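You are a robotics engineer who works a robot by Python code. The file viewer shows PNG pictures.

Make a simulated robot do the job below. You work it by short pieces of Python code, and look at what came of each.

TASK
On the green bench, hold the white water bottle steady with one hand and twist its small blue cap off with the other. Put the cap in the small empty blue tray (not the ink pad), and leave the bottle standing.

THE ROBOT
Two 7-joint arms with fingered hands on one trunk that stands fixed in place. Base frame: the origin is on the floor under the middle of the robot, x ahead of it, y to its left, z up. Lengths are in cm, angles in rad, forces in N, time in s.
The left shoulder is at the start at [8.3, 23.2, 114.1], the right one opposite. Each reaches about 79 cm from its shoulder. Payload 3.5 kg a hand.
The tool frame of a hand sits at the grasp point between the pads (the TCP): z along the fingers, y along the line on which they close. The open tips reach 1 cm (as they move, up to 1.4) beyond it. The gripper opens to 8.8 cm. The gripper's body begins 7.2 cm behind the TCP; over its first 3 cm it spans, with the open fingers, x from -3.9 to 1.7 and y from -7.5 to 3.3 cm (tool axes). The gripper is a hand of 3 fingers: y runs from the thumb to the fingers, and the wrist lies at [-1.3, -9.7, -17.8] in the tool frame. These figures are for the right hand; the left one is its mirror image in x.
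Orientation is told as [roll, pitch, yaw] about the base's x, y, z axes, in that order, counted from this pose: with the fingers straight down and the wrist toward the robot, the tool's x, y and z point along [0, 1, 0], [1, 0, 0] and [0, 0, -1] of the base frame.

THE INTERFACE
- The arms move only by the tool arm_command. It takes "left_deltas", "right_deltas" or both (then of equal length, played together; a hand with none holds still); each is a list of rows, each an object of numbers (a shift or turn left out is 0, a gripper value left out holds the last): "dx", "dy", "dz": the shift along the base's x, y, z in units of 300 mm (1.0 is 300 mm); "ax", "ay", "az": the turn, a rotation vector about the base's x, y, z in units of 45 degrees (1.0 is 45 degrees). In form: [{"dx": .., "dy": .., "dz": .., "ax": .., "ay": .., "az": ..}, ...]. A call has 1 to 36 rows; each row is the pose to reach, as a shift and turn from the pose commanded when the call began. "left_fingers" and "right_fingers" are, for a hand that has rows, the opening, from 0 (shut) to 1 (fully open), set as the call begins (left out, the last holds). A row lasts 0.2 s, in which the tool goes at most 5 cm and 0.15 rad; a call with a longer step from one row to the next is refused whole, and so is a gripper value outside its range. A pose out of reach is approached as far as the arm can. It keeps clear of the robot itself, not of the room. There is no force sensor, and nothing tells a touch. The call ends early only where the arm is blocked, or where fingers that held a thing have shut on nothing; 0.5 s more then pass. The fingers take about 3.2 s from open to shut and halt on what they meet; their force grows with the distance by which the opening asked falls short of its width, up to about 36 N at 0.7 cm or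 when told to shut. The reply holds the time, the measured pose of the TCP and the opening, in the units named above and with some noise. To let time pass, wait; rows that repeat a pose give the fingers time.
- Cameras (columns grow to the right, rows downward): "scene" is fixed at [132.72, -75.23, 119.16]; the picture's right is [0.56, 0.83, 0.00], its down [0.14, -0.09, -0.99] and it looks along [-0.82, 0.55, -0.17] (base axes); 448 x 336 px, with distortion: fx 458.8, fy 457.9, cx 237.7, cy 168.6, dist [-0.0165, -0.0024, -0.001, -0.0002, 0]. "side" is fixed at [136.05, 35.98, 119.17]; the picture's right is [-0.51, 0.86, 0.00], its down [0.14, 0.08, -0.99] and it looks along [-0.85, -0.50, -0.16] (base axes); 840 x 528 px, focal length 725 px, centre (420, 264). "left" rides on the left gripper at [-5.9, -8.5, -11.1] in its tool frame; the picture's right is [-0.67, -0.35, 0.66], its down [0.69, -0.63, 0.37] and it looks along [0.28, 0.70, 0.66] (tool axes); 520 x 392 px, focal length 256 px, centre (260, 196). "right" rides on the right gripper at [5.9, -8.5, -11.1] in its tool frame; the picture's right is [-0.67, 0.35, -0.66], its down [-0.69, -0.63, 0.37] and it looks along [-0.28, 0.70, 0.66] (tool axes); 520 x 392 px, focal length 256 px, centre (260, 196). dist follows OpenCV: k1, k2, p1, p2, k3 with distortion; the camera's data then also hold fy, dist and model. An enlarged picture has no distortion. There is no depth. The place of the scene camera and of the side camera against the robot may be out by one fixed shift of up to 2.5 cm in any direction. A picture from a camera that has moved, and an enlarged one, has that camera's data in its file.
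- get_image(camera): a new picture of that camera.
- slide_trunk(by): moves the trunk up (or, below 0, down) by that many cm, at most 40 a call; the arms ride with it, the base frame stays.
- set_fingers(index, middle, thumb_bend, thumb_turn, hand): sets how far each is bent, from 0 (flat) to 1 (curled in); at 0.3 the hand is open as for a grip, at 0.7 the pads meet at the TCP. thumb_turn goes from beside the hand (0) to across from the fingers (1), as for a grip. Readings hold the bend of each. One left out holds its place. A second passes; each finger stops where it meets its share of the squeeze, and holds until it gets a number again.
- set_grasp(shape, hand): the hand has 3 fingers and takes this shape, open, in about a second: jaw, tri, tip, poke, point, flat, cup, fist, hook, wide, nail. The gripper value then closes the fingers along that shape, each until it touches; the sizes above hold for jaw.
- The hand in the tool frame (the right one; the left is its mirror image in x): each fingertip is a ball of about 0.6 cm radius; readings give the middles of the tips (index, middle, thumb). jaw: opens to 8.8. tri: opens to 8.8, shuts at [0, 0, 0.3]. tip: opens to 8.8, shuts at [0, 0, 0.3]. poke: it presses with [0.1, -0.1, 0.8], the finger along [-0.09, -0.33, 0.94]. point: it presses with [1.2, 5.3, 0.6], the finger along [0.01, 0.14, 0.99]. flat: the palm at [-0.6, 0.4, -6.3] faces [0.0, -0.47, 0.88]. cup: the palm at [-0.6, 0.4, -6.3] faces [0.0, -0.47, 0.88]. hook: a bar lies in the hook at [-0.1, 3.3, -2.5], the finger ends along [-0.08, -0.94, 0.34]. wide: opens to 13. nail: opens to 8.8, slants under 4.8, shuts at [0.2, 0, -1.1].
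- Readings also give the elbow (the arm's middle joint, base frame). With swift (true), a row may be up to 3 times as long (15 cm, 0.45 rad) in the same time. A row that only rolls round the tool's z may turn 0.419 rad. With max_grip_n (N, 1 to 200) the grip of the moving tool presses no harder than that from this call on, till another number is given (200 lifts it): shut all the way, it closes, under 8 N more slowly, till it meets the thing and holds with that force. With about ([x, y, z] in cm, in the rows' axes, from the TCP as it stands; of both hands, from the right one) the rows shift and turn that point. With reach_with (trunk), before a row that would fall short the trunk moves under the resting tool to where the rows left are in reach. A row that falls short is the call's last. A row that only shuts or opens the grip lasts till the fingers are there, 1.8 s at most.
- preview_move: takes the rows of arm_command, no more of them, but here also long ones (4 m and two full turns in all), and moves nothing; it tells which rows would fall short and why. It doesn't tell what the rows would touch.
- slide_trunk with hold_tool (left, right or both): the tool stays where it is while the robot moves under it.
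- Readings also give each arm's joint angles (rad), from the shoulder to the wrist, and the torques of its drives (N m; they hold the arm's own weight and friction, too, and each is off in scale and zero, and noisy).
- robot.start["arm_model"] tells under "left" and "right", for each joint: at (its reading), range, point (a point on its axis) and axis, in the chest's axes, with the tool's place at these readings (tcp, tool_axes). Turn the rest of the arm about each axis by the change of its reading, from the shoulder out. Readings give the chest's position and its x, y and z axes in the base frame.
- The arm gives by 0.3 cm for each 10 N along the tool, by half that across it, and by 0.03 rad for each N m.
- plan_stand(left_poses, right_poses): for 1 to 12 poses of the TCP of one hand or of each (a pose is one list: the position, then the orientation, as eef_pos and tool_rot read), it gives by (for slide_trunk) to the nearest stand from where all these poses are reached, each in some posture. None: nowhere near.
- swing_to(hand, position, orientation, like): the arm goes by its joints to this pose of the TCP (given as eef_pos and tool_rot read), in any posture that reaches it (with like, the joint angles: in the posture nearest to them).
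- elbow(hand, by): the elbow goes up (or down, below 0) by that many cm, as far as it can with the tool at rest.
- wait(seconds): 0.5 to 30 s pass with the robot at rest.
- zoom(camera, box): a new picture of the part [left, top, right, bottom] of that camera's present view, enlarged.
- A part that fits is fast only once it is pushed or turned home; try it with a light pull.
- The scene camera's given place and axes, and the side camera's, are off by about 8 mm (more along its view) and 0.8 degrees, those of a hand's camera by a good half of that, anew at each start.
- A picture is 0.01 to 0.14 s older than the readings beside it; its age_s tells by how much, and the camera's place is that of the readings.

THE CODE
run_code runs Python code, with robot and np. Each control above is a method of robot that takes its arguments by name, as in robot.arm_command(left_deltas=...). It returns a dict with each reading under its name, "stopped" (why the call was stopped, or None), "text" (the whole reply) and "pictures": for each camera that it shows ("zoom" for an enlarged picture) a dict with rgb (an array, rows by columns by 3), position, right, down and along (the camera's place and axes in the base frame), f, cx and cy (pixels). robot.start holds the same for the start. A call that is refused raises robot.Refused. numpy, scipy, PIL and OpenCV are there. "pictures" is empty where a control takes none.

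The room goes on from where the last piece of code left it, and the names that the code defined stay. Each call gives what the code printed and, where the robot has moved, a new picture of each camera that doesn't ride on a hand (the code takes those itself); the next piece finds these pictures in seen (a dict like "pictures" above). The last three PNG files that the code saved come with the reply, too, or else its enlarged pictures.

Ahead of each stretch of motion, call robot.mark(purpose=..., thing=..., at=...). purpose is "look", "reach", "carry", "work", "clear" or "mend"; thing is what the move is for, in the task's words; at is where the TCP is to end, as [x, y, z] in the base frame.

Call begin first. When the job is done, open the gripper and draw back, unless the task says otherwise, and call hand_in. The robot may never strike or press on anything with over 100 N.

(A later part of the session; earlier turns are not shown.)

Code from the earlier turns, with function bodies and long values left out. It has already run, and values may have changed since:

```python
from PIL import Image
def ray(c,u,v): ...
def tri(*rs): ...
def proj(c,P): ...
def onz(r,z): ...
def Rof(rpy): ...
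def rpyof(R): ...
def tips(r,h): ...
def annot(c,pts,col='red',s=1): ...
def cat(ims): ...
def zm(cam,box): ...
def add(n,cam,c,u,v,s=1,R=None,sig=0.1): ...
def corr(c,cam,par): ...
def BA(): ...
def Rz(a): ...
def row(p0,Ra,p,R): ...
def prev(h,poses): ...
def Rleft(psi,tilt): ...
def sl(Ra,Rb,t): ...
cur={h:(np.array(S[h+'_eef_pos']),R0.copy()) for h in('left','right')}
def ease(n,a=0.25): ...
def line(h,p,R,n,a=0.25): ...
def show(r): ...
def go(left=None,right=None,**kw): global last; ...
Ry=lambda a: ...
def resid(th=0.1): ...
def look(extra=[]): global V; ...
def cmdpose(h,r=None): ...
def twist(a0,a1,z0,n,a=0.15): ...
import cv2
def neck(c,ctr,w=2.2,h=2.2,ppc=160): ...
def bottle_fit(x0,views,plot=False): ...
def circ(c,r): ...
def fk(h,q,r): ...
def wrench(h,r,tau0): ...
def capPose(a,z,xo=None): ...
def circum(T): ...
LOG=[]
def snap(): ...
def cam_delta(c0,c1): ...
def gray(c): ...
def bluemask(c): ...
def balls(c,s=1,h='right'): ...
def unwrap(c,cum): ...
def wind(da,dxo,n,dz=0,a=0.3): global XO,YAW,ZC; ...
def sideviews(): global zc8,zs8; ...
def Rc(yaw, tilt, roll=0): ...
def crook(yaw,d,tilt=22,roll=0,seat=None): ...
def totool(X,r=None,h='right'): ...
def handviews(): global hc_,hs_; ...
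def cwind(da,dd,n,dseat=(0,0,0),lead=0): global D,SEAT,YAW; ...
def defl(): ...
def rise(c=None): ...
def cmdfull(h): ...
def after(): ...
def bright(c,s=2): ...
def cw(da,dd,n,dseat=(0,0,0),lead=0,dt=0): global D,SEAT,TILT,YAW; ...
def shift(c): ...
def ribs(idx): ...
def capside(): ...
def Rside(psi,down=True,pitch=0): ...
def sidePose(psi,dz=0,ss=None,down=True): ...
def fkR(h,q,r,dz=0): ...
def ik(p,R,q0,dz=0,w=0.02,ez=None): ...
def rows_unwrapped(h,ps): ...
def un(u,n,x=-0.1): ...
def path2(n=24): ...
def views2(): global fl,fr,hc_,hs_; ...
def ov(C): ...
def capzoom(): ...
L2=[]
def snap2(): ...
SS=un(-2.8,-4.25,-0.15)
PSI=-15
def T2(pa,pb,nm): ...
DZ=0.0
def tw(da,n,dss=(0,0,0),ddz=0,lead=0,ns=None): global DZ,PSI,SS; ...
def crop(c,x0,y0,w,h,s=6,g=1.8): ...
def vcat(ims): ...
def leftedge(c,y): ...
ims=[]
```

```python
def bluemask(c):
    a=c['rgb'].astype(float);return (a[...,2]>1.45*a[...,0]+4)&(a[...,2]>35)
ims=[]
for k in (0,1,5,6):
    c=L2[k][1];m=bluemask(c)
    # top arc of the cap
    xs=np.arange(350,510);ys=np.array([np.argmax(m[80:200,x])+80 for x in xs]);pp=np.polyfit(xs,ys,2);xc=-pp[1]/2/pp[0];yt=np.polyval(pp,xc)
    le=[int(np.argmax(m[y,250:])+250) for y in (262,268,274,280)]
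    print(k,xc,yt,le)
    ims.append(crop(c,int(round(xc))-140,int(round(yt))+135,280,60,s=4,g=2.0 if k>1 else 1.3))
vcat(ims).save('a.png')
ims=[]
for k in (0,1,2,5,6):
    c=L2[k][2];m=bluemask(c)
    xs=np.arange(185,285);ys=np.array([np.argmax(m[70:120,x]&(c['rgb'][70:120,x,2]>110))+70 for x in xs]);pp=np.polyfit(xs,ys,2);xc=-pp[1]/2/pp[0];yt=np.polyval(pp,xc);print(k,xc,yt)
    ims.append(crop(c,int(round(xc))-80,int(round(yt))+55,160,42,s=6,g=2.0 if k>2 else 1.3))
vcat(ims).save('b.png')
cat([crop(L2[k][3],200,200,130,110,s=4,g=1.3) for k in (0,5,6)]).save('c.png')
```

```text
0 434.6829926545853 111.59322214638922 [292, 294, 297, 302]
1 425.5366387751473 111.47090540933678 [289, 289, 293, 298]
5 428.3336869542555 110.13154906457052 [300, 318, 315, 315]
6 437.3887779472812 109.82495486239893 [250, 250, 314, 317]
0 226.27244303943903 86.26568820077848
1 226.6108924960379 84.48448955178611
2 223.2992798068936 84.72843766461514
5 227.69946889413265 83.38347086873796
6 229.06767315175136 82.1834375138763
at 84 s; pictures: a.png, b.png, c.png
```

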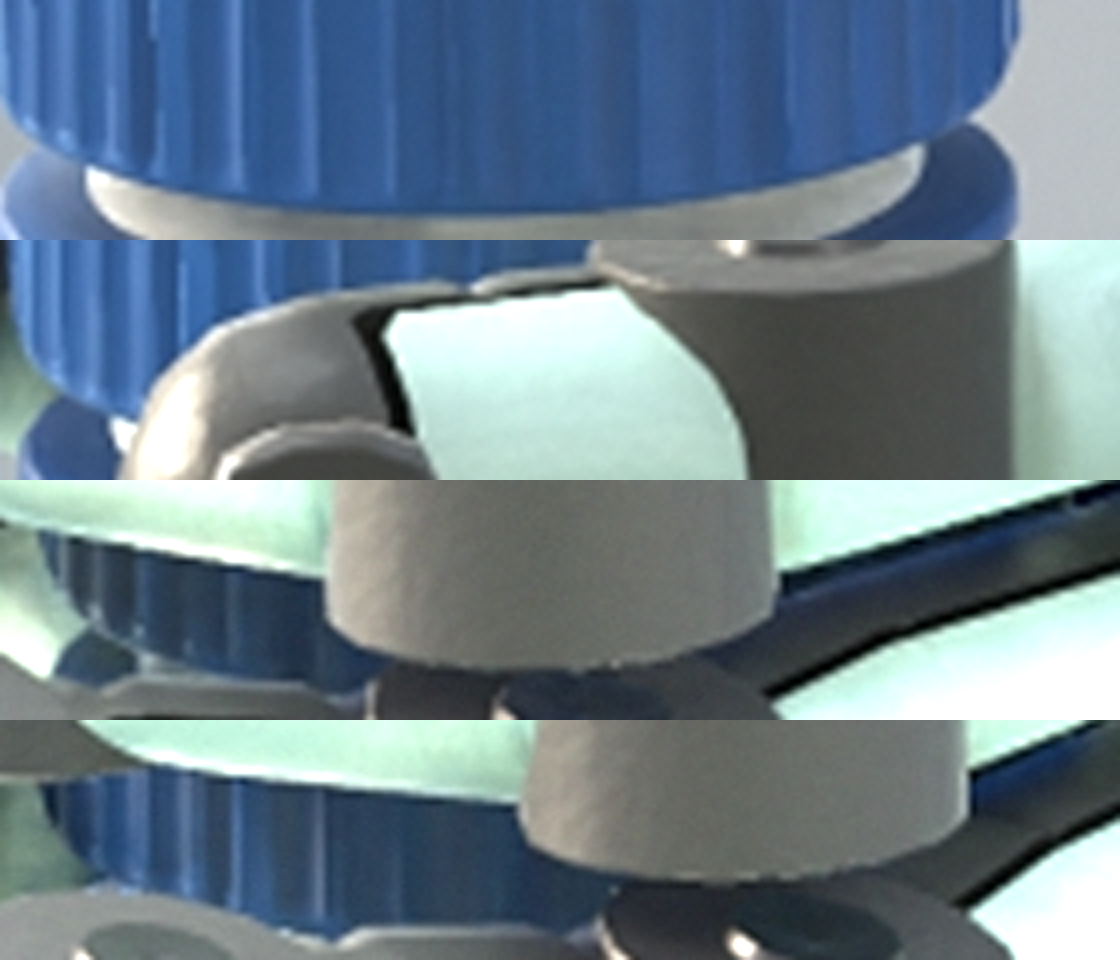

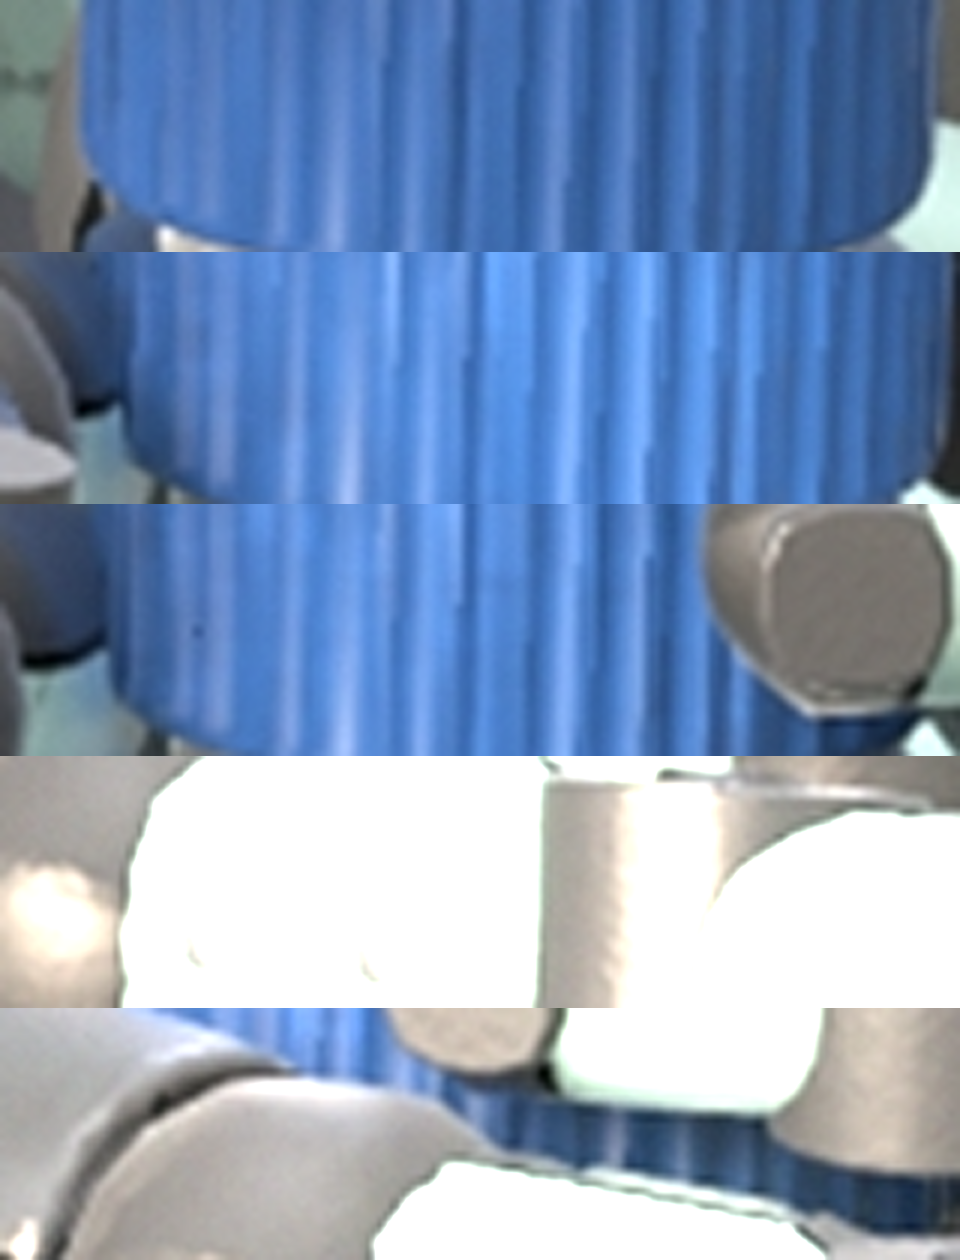

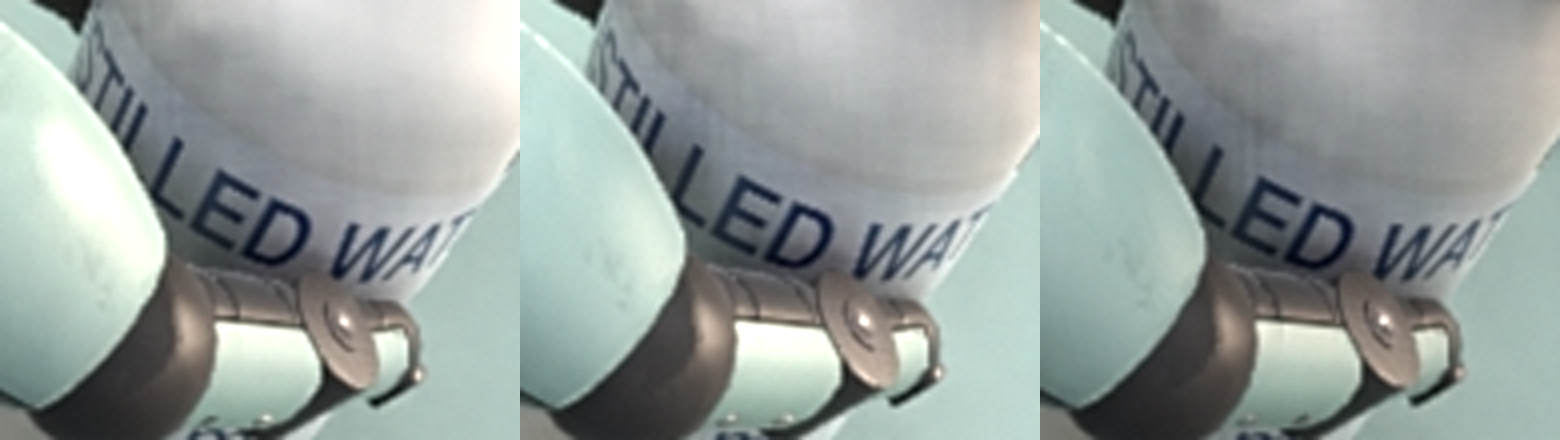

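```python
for k in (1,2,3,4,5,6,7,8,9,10):
    print(k,cam_delta(LOG[0][3],LOG[k][3]),LOG[k][0]['left_tool_rot'],LOG[k][0]['right_joint torques'],LOG[k][0]['left_joint torques'][4:])
print(LOG[0][0]['right_joint torques'],LOG[0][0]['left_tool_rot'])
for L in L2: print(L[0]['left_tool_rot'],L[0]['left_joint torques'][4:],L[0]['right_joint torques'])
vcat([cat([crop(LOG[k][3],200,200,130,110,s=4,g=1.3) for k in (0,3,4)]),cat([crop(LOG[k][3],200,200,130,110,s=4,g=1.3) for k in (5,8,9)])]).save('a.png')
vcat([cat([Image.fromarray(LOG[k][1]['rgb']) for k in (0,1,2)]),cat([Image.fromarray(LOG[k][1]['rgb']) for k in (3,4,5)])]).point(lambda v:int(255*(v/255)**0.6)).save('b.png')
vcat([cat([Image.fromarray(LOG[k][2]['rgb']) for k in (0,1,2)]),cat([Image.fromarray(LOG[k][2]['rgb']) for k in (3,4,5)])]).point(lambda v:int(255*(v/255)**0.6)).save('c.png')
```

```text
1 (array([ 0.03, -0.  , -0.02]), array([ 0.55, -1.51,  3.67])) [-1.187, 0.0, 0.348] [17.59, 5.18, 6.08, -3.59, -0.47, -0.18, -0.1] [0.28, 0.24, 0.17]
2 (array([ 0.03,  0.02, -0.06]), array([ 0.85, -2.9 ,  8.25])) [-1.185, 0.001, 0.349] [16.48, 4.51, 6.34, -3.3, -0.34, -0.28, -0.37] [0.18, 0.25, 0.17]
3 (array([ 0.03, -0.05, -0.14]), array([ 2.03, -7.11, 18.06])) [-1.185, -0.002, 0.36] [16.95, 2.73, 6.2, -2.2, -0.26, -0.31, -0.71] [0.07, 0.23, 0.22]
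4 (array([ 0.07, -0.02, -0.1 ]), array([ 1.48, -4.24, 19.86])) [-1.186, -0.001, 0.361] [16.34, 3.43, 7.13, -2.52, -0.77, -0.19, -0.76] [0.21, 0.35, 0.08]
5 (array([ 0.08, -0.03, -0.1 ]), array([ 1.64, -3.76, 20.53])) [-1.186, -0.001, 0.361] [16.25, 3.61, 7.53, -2.38, -0.82, -0.14, -0.72] [0.2, 0.39, 0.06]
6 (array([0.04, 0.35, 0.21]), array([-3.41, 13.09,  2.6 ])) [-1.186, 0.011, 0.346] [14.34, 0.23, 8.15, -2.08, 0.14, 0.95, 0.04] [0.26, 0.48, -0.3]
7 (array([ 0.  , -0.04, -0.02]), array([-1.72,  5.78, -0.49])) [-1.185, 0.009, 0.342] [16.65, 5.91, 4.42, -3.71, -0.53, -0.18, -0.14] [0.06, -0.06, 0.03]
8 (array([-0.01, -0.01, -0.09]), array([-0.24,  0.79,  0.54])) [-1.183, 0.005, 0.344] [17.04, 4.74, 5.11, -3.65, -0.07, -0.16, -0.2] [-0.01, 0.11, 0.27]
9 (array([-0.06,  0.01, -0.09]), array([ 1.04, -4.44,  8.82])) [-1.185, 0.001, 0.352] [15.35, 2.5, 6.4, -2.25, 0.3, -0.27, -0.59] [-0.09, 0.07, 0.35]
10 (array([ 0.04, -0.01, -0.1 ]), array([0.82, 0.9 , 0.95])) [-1.185, 0.004, 0.345] [16.54, 5.26, 4.78, -3.34, -0.44, -0.23, -0.11] [0.07, 0.19, 0.24]
[17.3, 4.8, 5.38, -3.63, -0.24, -0.14, -0.14] [-1.187, 0.002, 0.345]
[-1.178, 0.01, 0.348] [0.03, 0.32, 0.32] [13.8, 4.6, 8.16, -0.95, -0.43, -0.32, -0.07]
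[-1.178, 0.012, 0.348] [0.19, 0.3, 0.17] [13.96, 4.5, 8.14, -1.24, -0.42, -0.39, -0.07]
[-1.178, 0.011, 0.349] [-0.04, 0.23, 0.19] [13.89, 4.88, 8.28, -0.95, -0.57, -0.52, -0.09]
[-1.18, 0.011, 0.349] [0.02, 0.43, 0.15] [13.91, 3.66, 7.66, 0.17, -0.74, -0.04, 0.0]
[-1.185, 0.003, 0.346] [0.36, 0.41, 0.28] [13.8, 3.96, 8.16, 0.18, -0.55, -0.21, -0.05]
[-1.183, 0.007, 0.356] [0.15, 0.18, 0.16] [13.78, 5.12, 8.26, -1.93, -0.55, -0.56, -0.32]
[-1.183, 0.009, 0.359] [0.1, 0.33, 0.16] [14.4, 5.35, 6.43, -1.71, -0.33, -0.44, -0.51]
at 84 s; pictures: a.png, b.png, c.png
```

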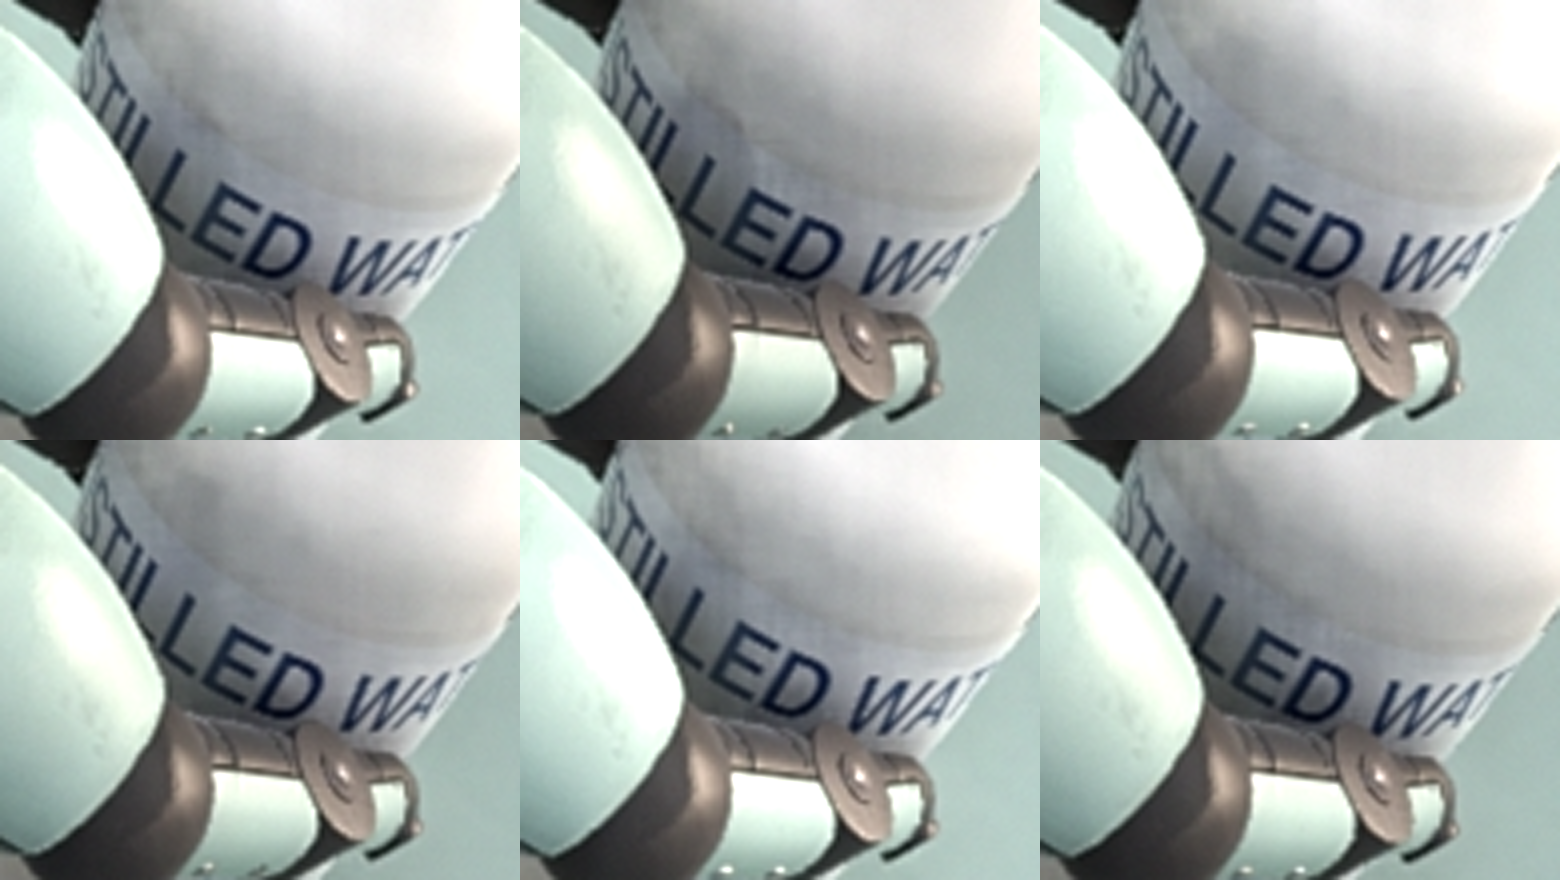

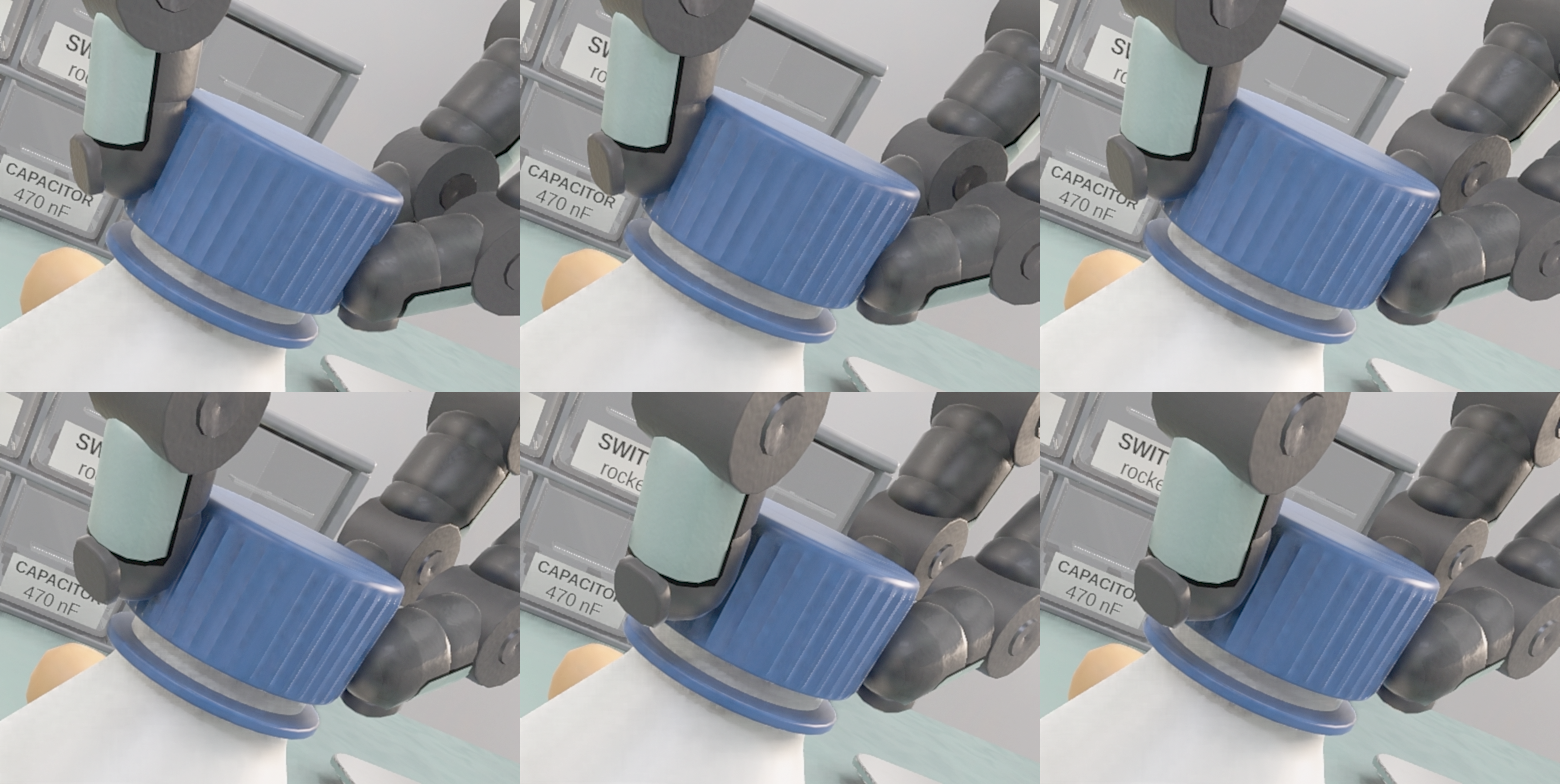

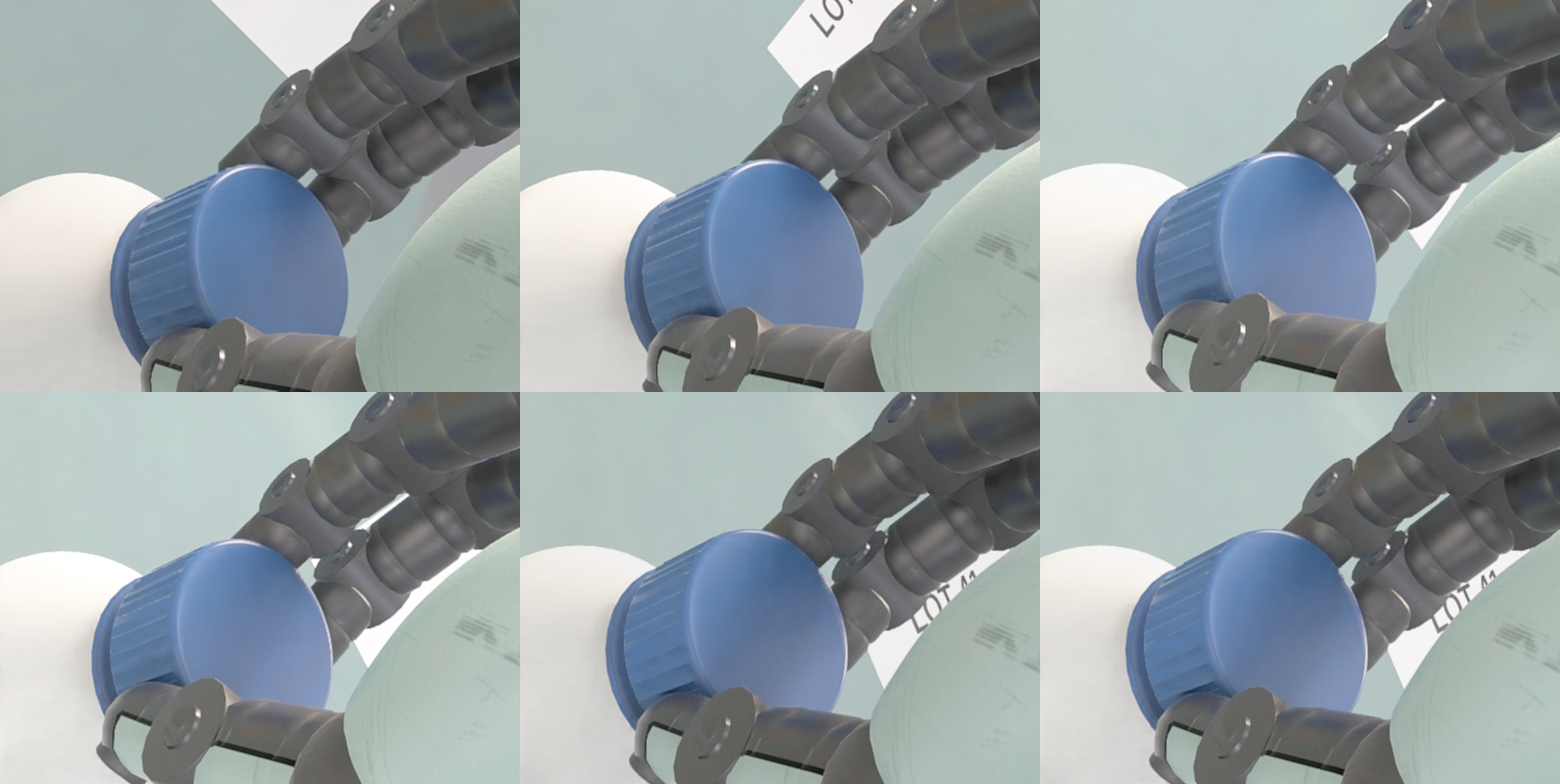

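```python
robot.mark(purpose='work',thing='small blue cap',at=[float(x) for x in cur['right'][0]])
last=robot.set_fingers(index=1.0,middle=1.0,thumb_bend=1.0,thumb_turn=1.0,hand='right');show(last)
snap2()
```

```text
t 84.9 stopped None chest [2.43, -0.13, 112.39]
left [61.57, -19.7, 86.34] [-1.185, 0.012, 0.358] cmd [ 61.49 -19.65  86.2 ] [-1.19  0.01  0.34] gap 3.98 
   tips [[-0.55, 3.0, 0.26], [0.78, 3.25, 0.35], [-0.15, -2.91, 0.19]] bend [0.48, 0.46, 0.55, 0.99] 
   q [1.082, 0.019, -0.932, 1.091, -0.073, -0.724, 2.608] tau [11.77, -2.66, 3.21, 3.01, 0.17, 0.28, -0.08] elbow [31.11, 17.08, 94.11]
right [66.74, -18.08, 94.21] [-1.567, -0.009, 1.783] cmd [ 66.85 -18.1   94.25] [-1.57  0.    1.8 ] gap 0.0 
   tips [[0.42, -0.74, -0.91], [-0.82, -1.31, -4.2], [-0.46, -0.54, 0.15]] bend [0.78, 0.95, 0.69, 1.0] 
   q [1.597, 1.077, -2.011, 1.497, -1.44, -0.894, 2.04] tau [14.68, 5.53, 7.92, -2.25, -0.27, -0.58, -0.42] elbow [32.64, -41.78, 114.68]
wL [ 4.86 -2.62  4.79  0.05  0.03  0.45] wR [-1.89  1.55  0.31 -0.1   0.52  0.02]
defl (array([ 0.27,  0.19, -0.49]), array([-0.11,  0.02, -0.04]))
Lcam (array([0.02, 0.  , 0.08]), array([-9.01, -1.13,  8.96]))
at 85 s; pictures: scene, side, a.png, b.png, c.png
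```

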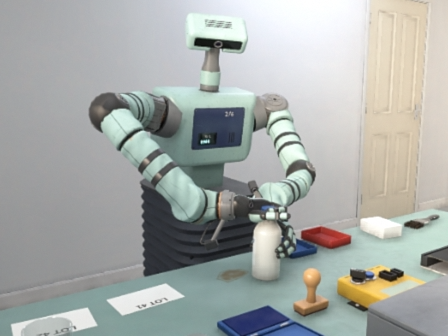

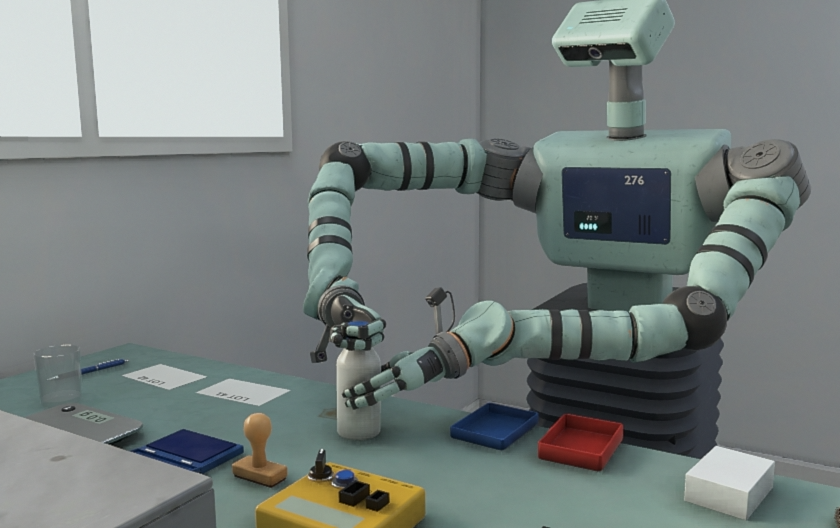

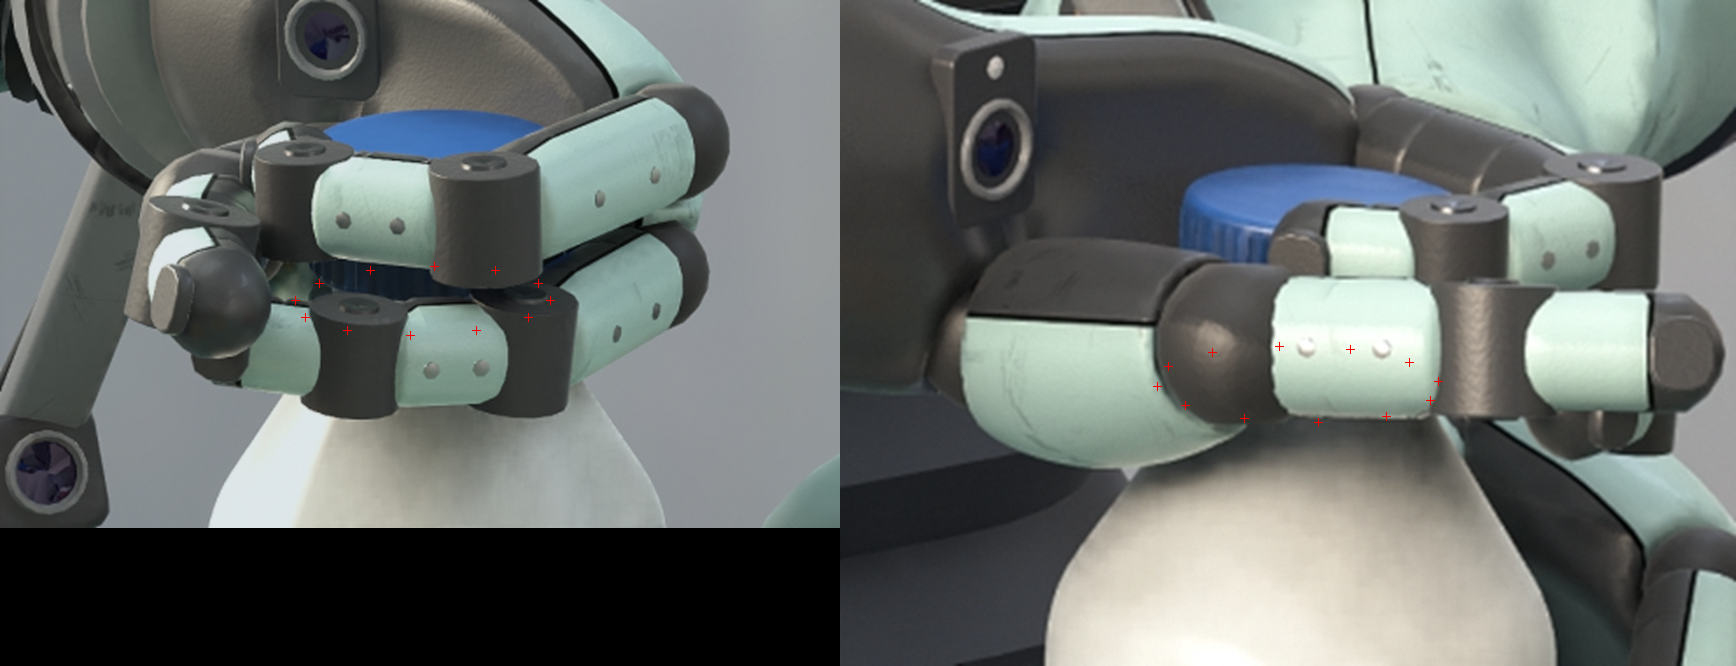

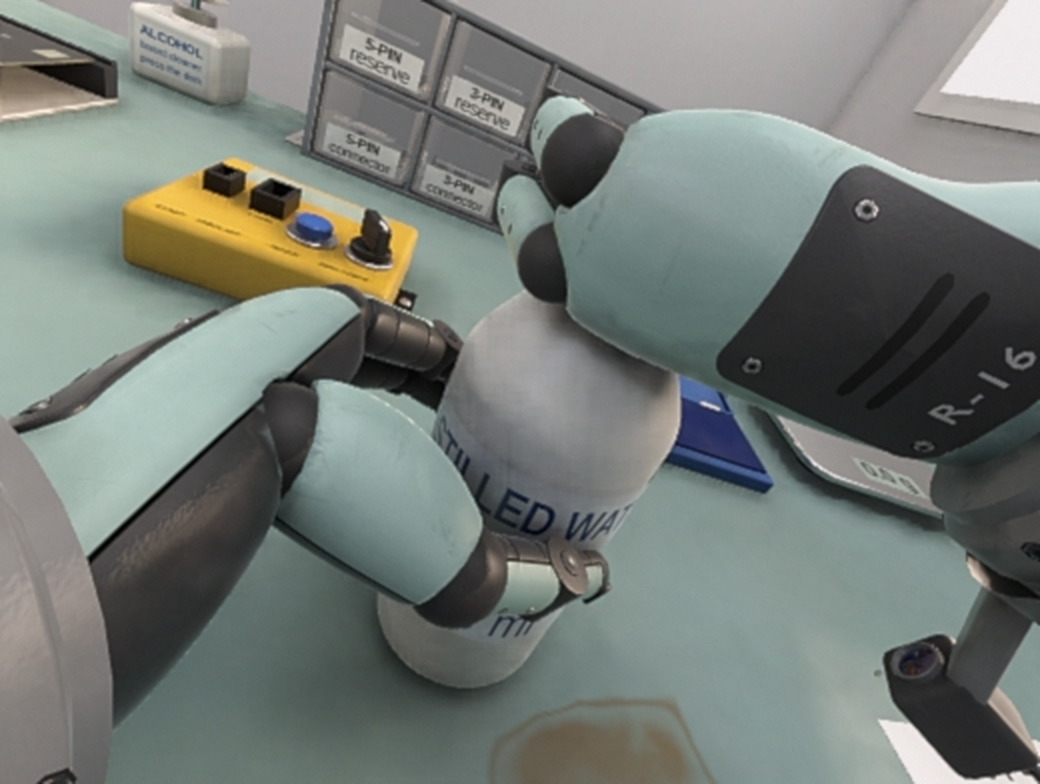

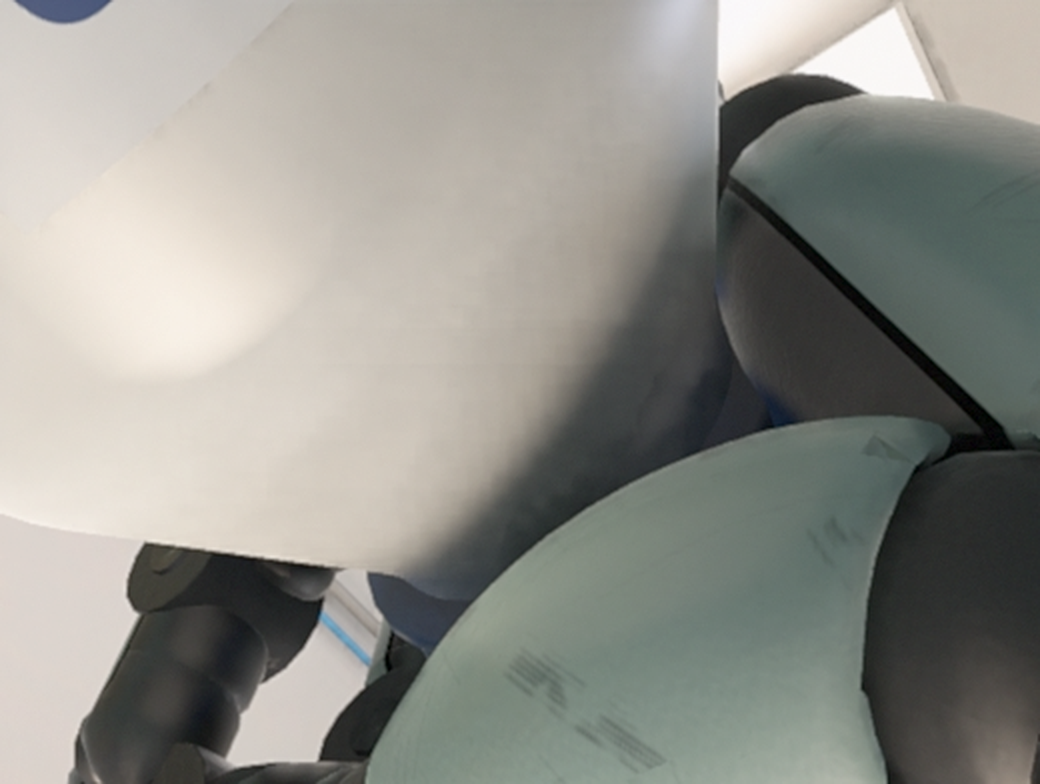

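```python
tw(13,5,ddz=0.15)
```

```text
t 86.3 stopped None chest [2.57, -0.22, 112.48]
left [61.59, -19.73, 86.39] [-1.182, 0.013, 0.364] cmd [ 61.49 -19.65  86.2 ] [-1.19  0.01  0.34] gap 3.98 
   tips [[-0.55, 3.0, 0.26], [0.78, 3.25, 0.35], [-0.2, -2.93, 0.2]] bend [0.48, 0.46, 0.55, 0.99] 
   q [1.08, 0.019, -0.929, 1.094, -0.075, -0.733, 2.611] tau [11.86, -4.09, 2.29, 2.54, 0.2, 0.3, -0.12] elbow [31.11, 17.08, 94.11]
right [66.57, -17.11, 94.29] [-1.572, -0.009, 2.006] cmd [ 66.43 -16.96  94.4 ] [-1.57  0.    2.02] gap 0.01 
   tips [[0.54, -0.54, -1.2], [-0.88, -1.21, -4.07], [-0.29, -0.37, 0.06]] bend [0.79, 0.95, 0.73, 1.0] 
   q [1.616, 1.014, -2.07, 1.318, -1.709, -1.089, 2.433] tau [17.88, 6.09, 9.45, -2.83, 0.01, -0.87, -0.44] elbow [33.38, -40.46, 114.05]
wL [ 1.62  3.87  7.98  0.03  0.28 -0.03] wR [-3.2   1.98 -4.85  0.06  0.17 -0.44]
defl (array([ 0.29,  0.09, -0.62]), array([ 0.14, -0.15, -0.11]))
Lcam (array([0.05, 0.02, 0.14]), array([-8.53,  1.13, 14.04]))
26 [-0.15 -0.06 -5.36] 0.15
at 86 s; pictures: scene, side, a.png, b.png, c.png
```

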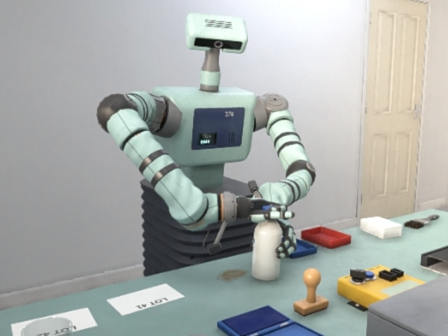

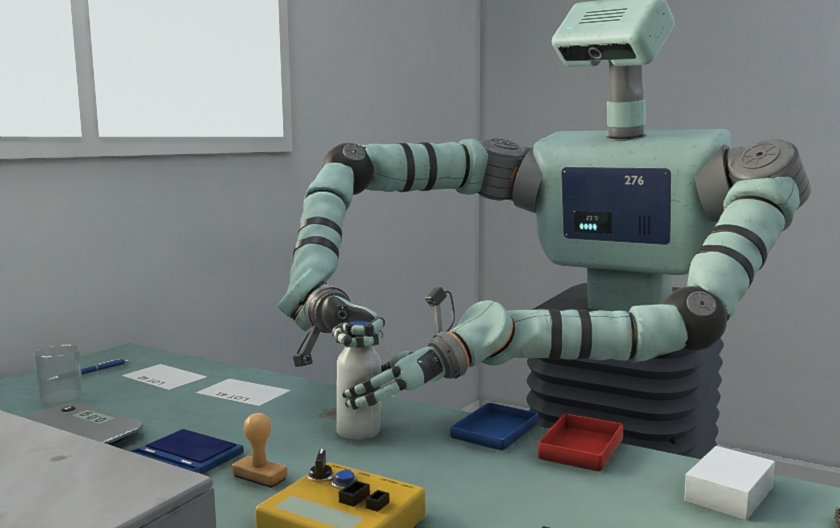

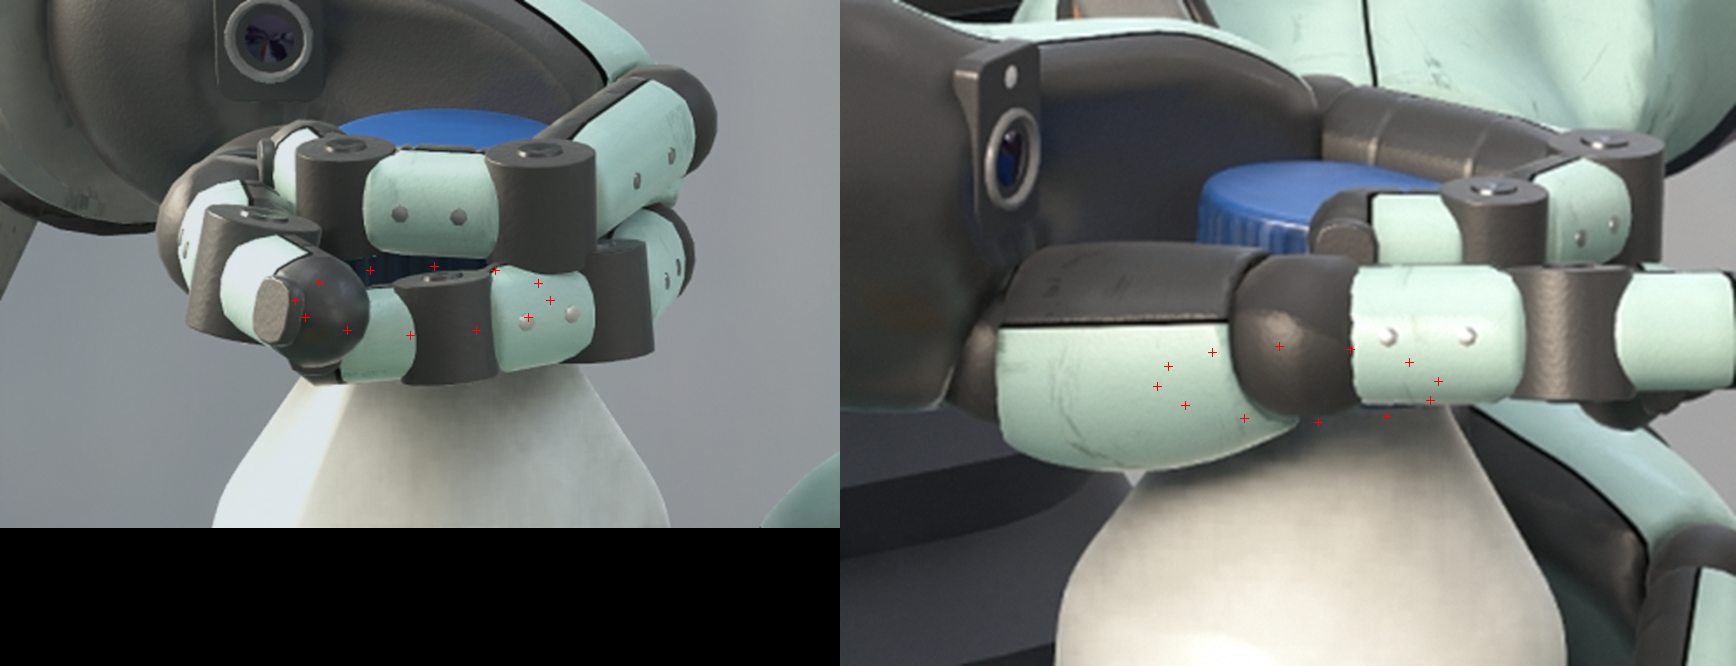

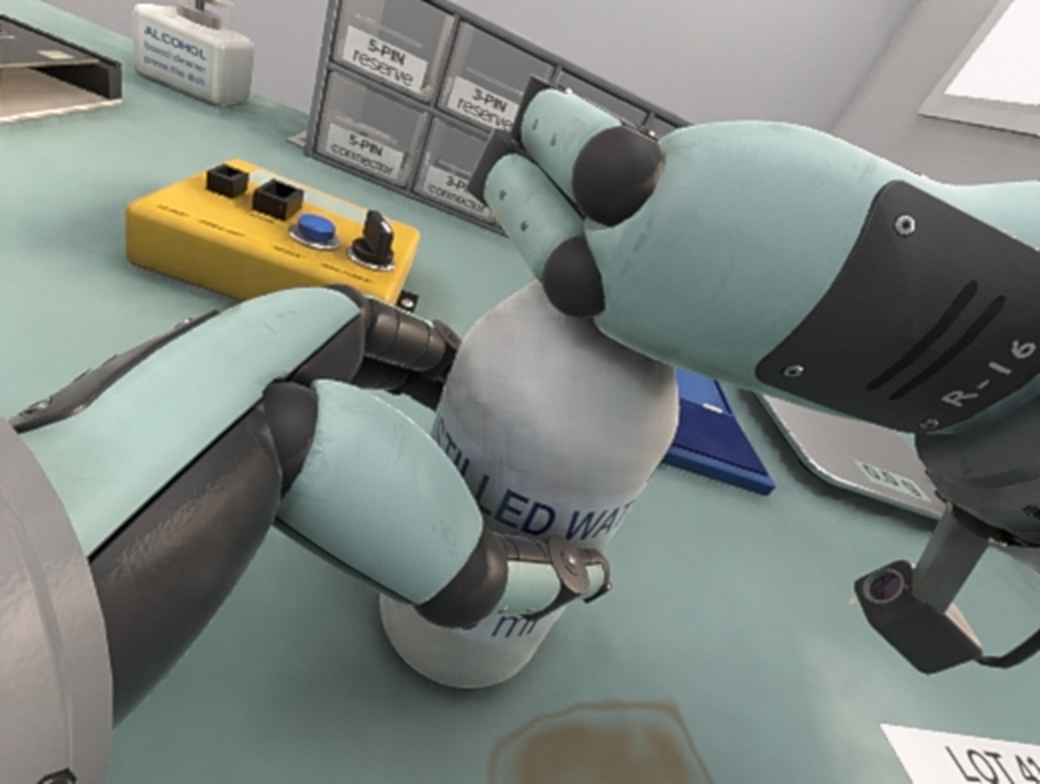

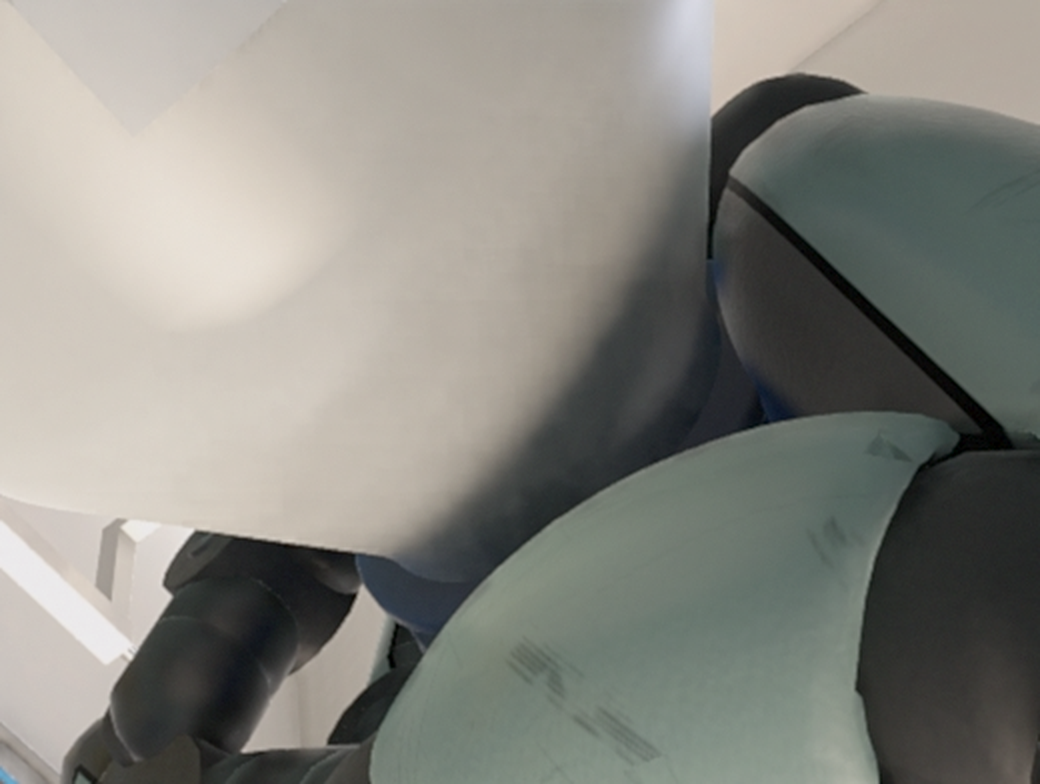

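```python
robot.mark(purpose='work',thing='small blue cap',at=[float(x) for x in cur['right'][0]])
try:
    last=robot.set_grasp(shape='fist',hand='right');show(last);print(last['text'])
except robot.Refused as e: print('refused',e)
snap2()
```

```text
t 87.9 stopped None chest [2.0, 0.07, 112.36]
left [61.27, -19.57, 86.51] [-1.188, 0.023, 0.344] cmd [ 61.49 -19.65  86.2 ] [-1.19  0.01  0.34] gap 3.86 
   tips [[-0.42, 2.81, 0.35], [0.94, 2.98, 0.25], [-0.08, -3.12, 0.15]] bend [0.5, 0.48, 0.55, 1.0] 
   q [1.086, 0.031, -0.941, 1.093, -0.044, -0.707, 2.595] tau [13.85, -2.32, 4.33, 2.35, -0.32, -0.06, -0.1] elbow [31.05, 17.45, 94.0]
right [66.27, -16.9, 94.99] [-1.567, 0.018, 2.038] cmd [ 66.43 -16.96  94.4 ] [-1.57  0.    2.02] gap 0.01 
   tips [[0.49, -0.56, -3.48], [-0.77, -0.75, -4.26], [1.98, 1.41, -1.44]] bend [0.9, 0.96, 0.86, 0.63] 
   q [1.642, 1.007, -2.094, 1.288, -1.752, -1.107, 2.491] tau [8.54, 1.9, 1.12, -0.94, -0.88, 0.72, -0.05] elbow [33.71, -40.38, 114.8]
time_s: 87.9
left_eef_pos: [61.27, -19.57, 86.51]
left_tool_rot: [-1.188, 0.023, 0.344]
left_finger_gap: 3.86
left_shape: jaw
left_bend: [0.5, 0.48, 0.55, 1.0]
left_fingertips: [[-0.42, 2.81, 0.35], [0.94, 2.98, 0.25], [-0.08, -3.12, 0.15]]
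left_joint angles: [1.086, 0.031, -0.941, 1.093, -0.044, -0.707, 2.595]
left_joint torques: [13.85, -2.32, 4.33, 2.35, -0.32, -0.06, -0.1]
left_elbow: [31.05, 17.45, 94.0]
right_eef_pos: [66.27, -16.9, 94.99]
right_tool_rot: [-1.567, 0.018, 2.038]
right_finger_gap: 0.01
right_shape: fist
right_bend: [0.9, 0.96, 0.86, 0.63]
right_fingertips: [[0.49, -0.56, -3.48], [-0.77, -0.75, -4.26], [1.98, 1.41, -1.44]]
right_joint angles: [1.642, 1.007, -2.094, 1.288, -1.752, -1.107, 2.491]
right_joint torques: [8.54, 1.9, 1.12, -0.94, -0.88, 0.72, -0.05]
right_elbow: [33.71, -40.38, 114.8]
trunk travel left (down, up): [-20.2, 25.2]
chest position: [2.0, 0.07, 112.36]
chest axes: [[0.9857, 0.0, -0.1686], [0.0001, 1.0, 0.0005], [0.1686, -0.0005, 0.9857]]
wL [-3.09  3.04  4.87 -0.12  0.2   0.08] wR [-4.56  2.53 15.8  -1.25  1.03 -0.71]
defl (array([-0.59, -0.15,  0.45]), array([-0.16,  0.06,  0.59]))
Lcam (array([-0.36,  0.08,  0.29]), array([-12.45,  16.51,  -5.4 ]))
at 88 s; pictures: scene, side, a.png, b.png, c.png
```

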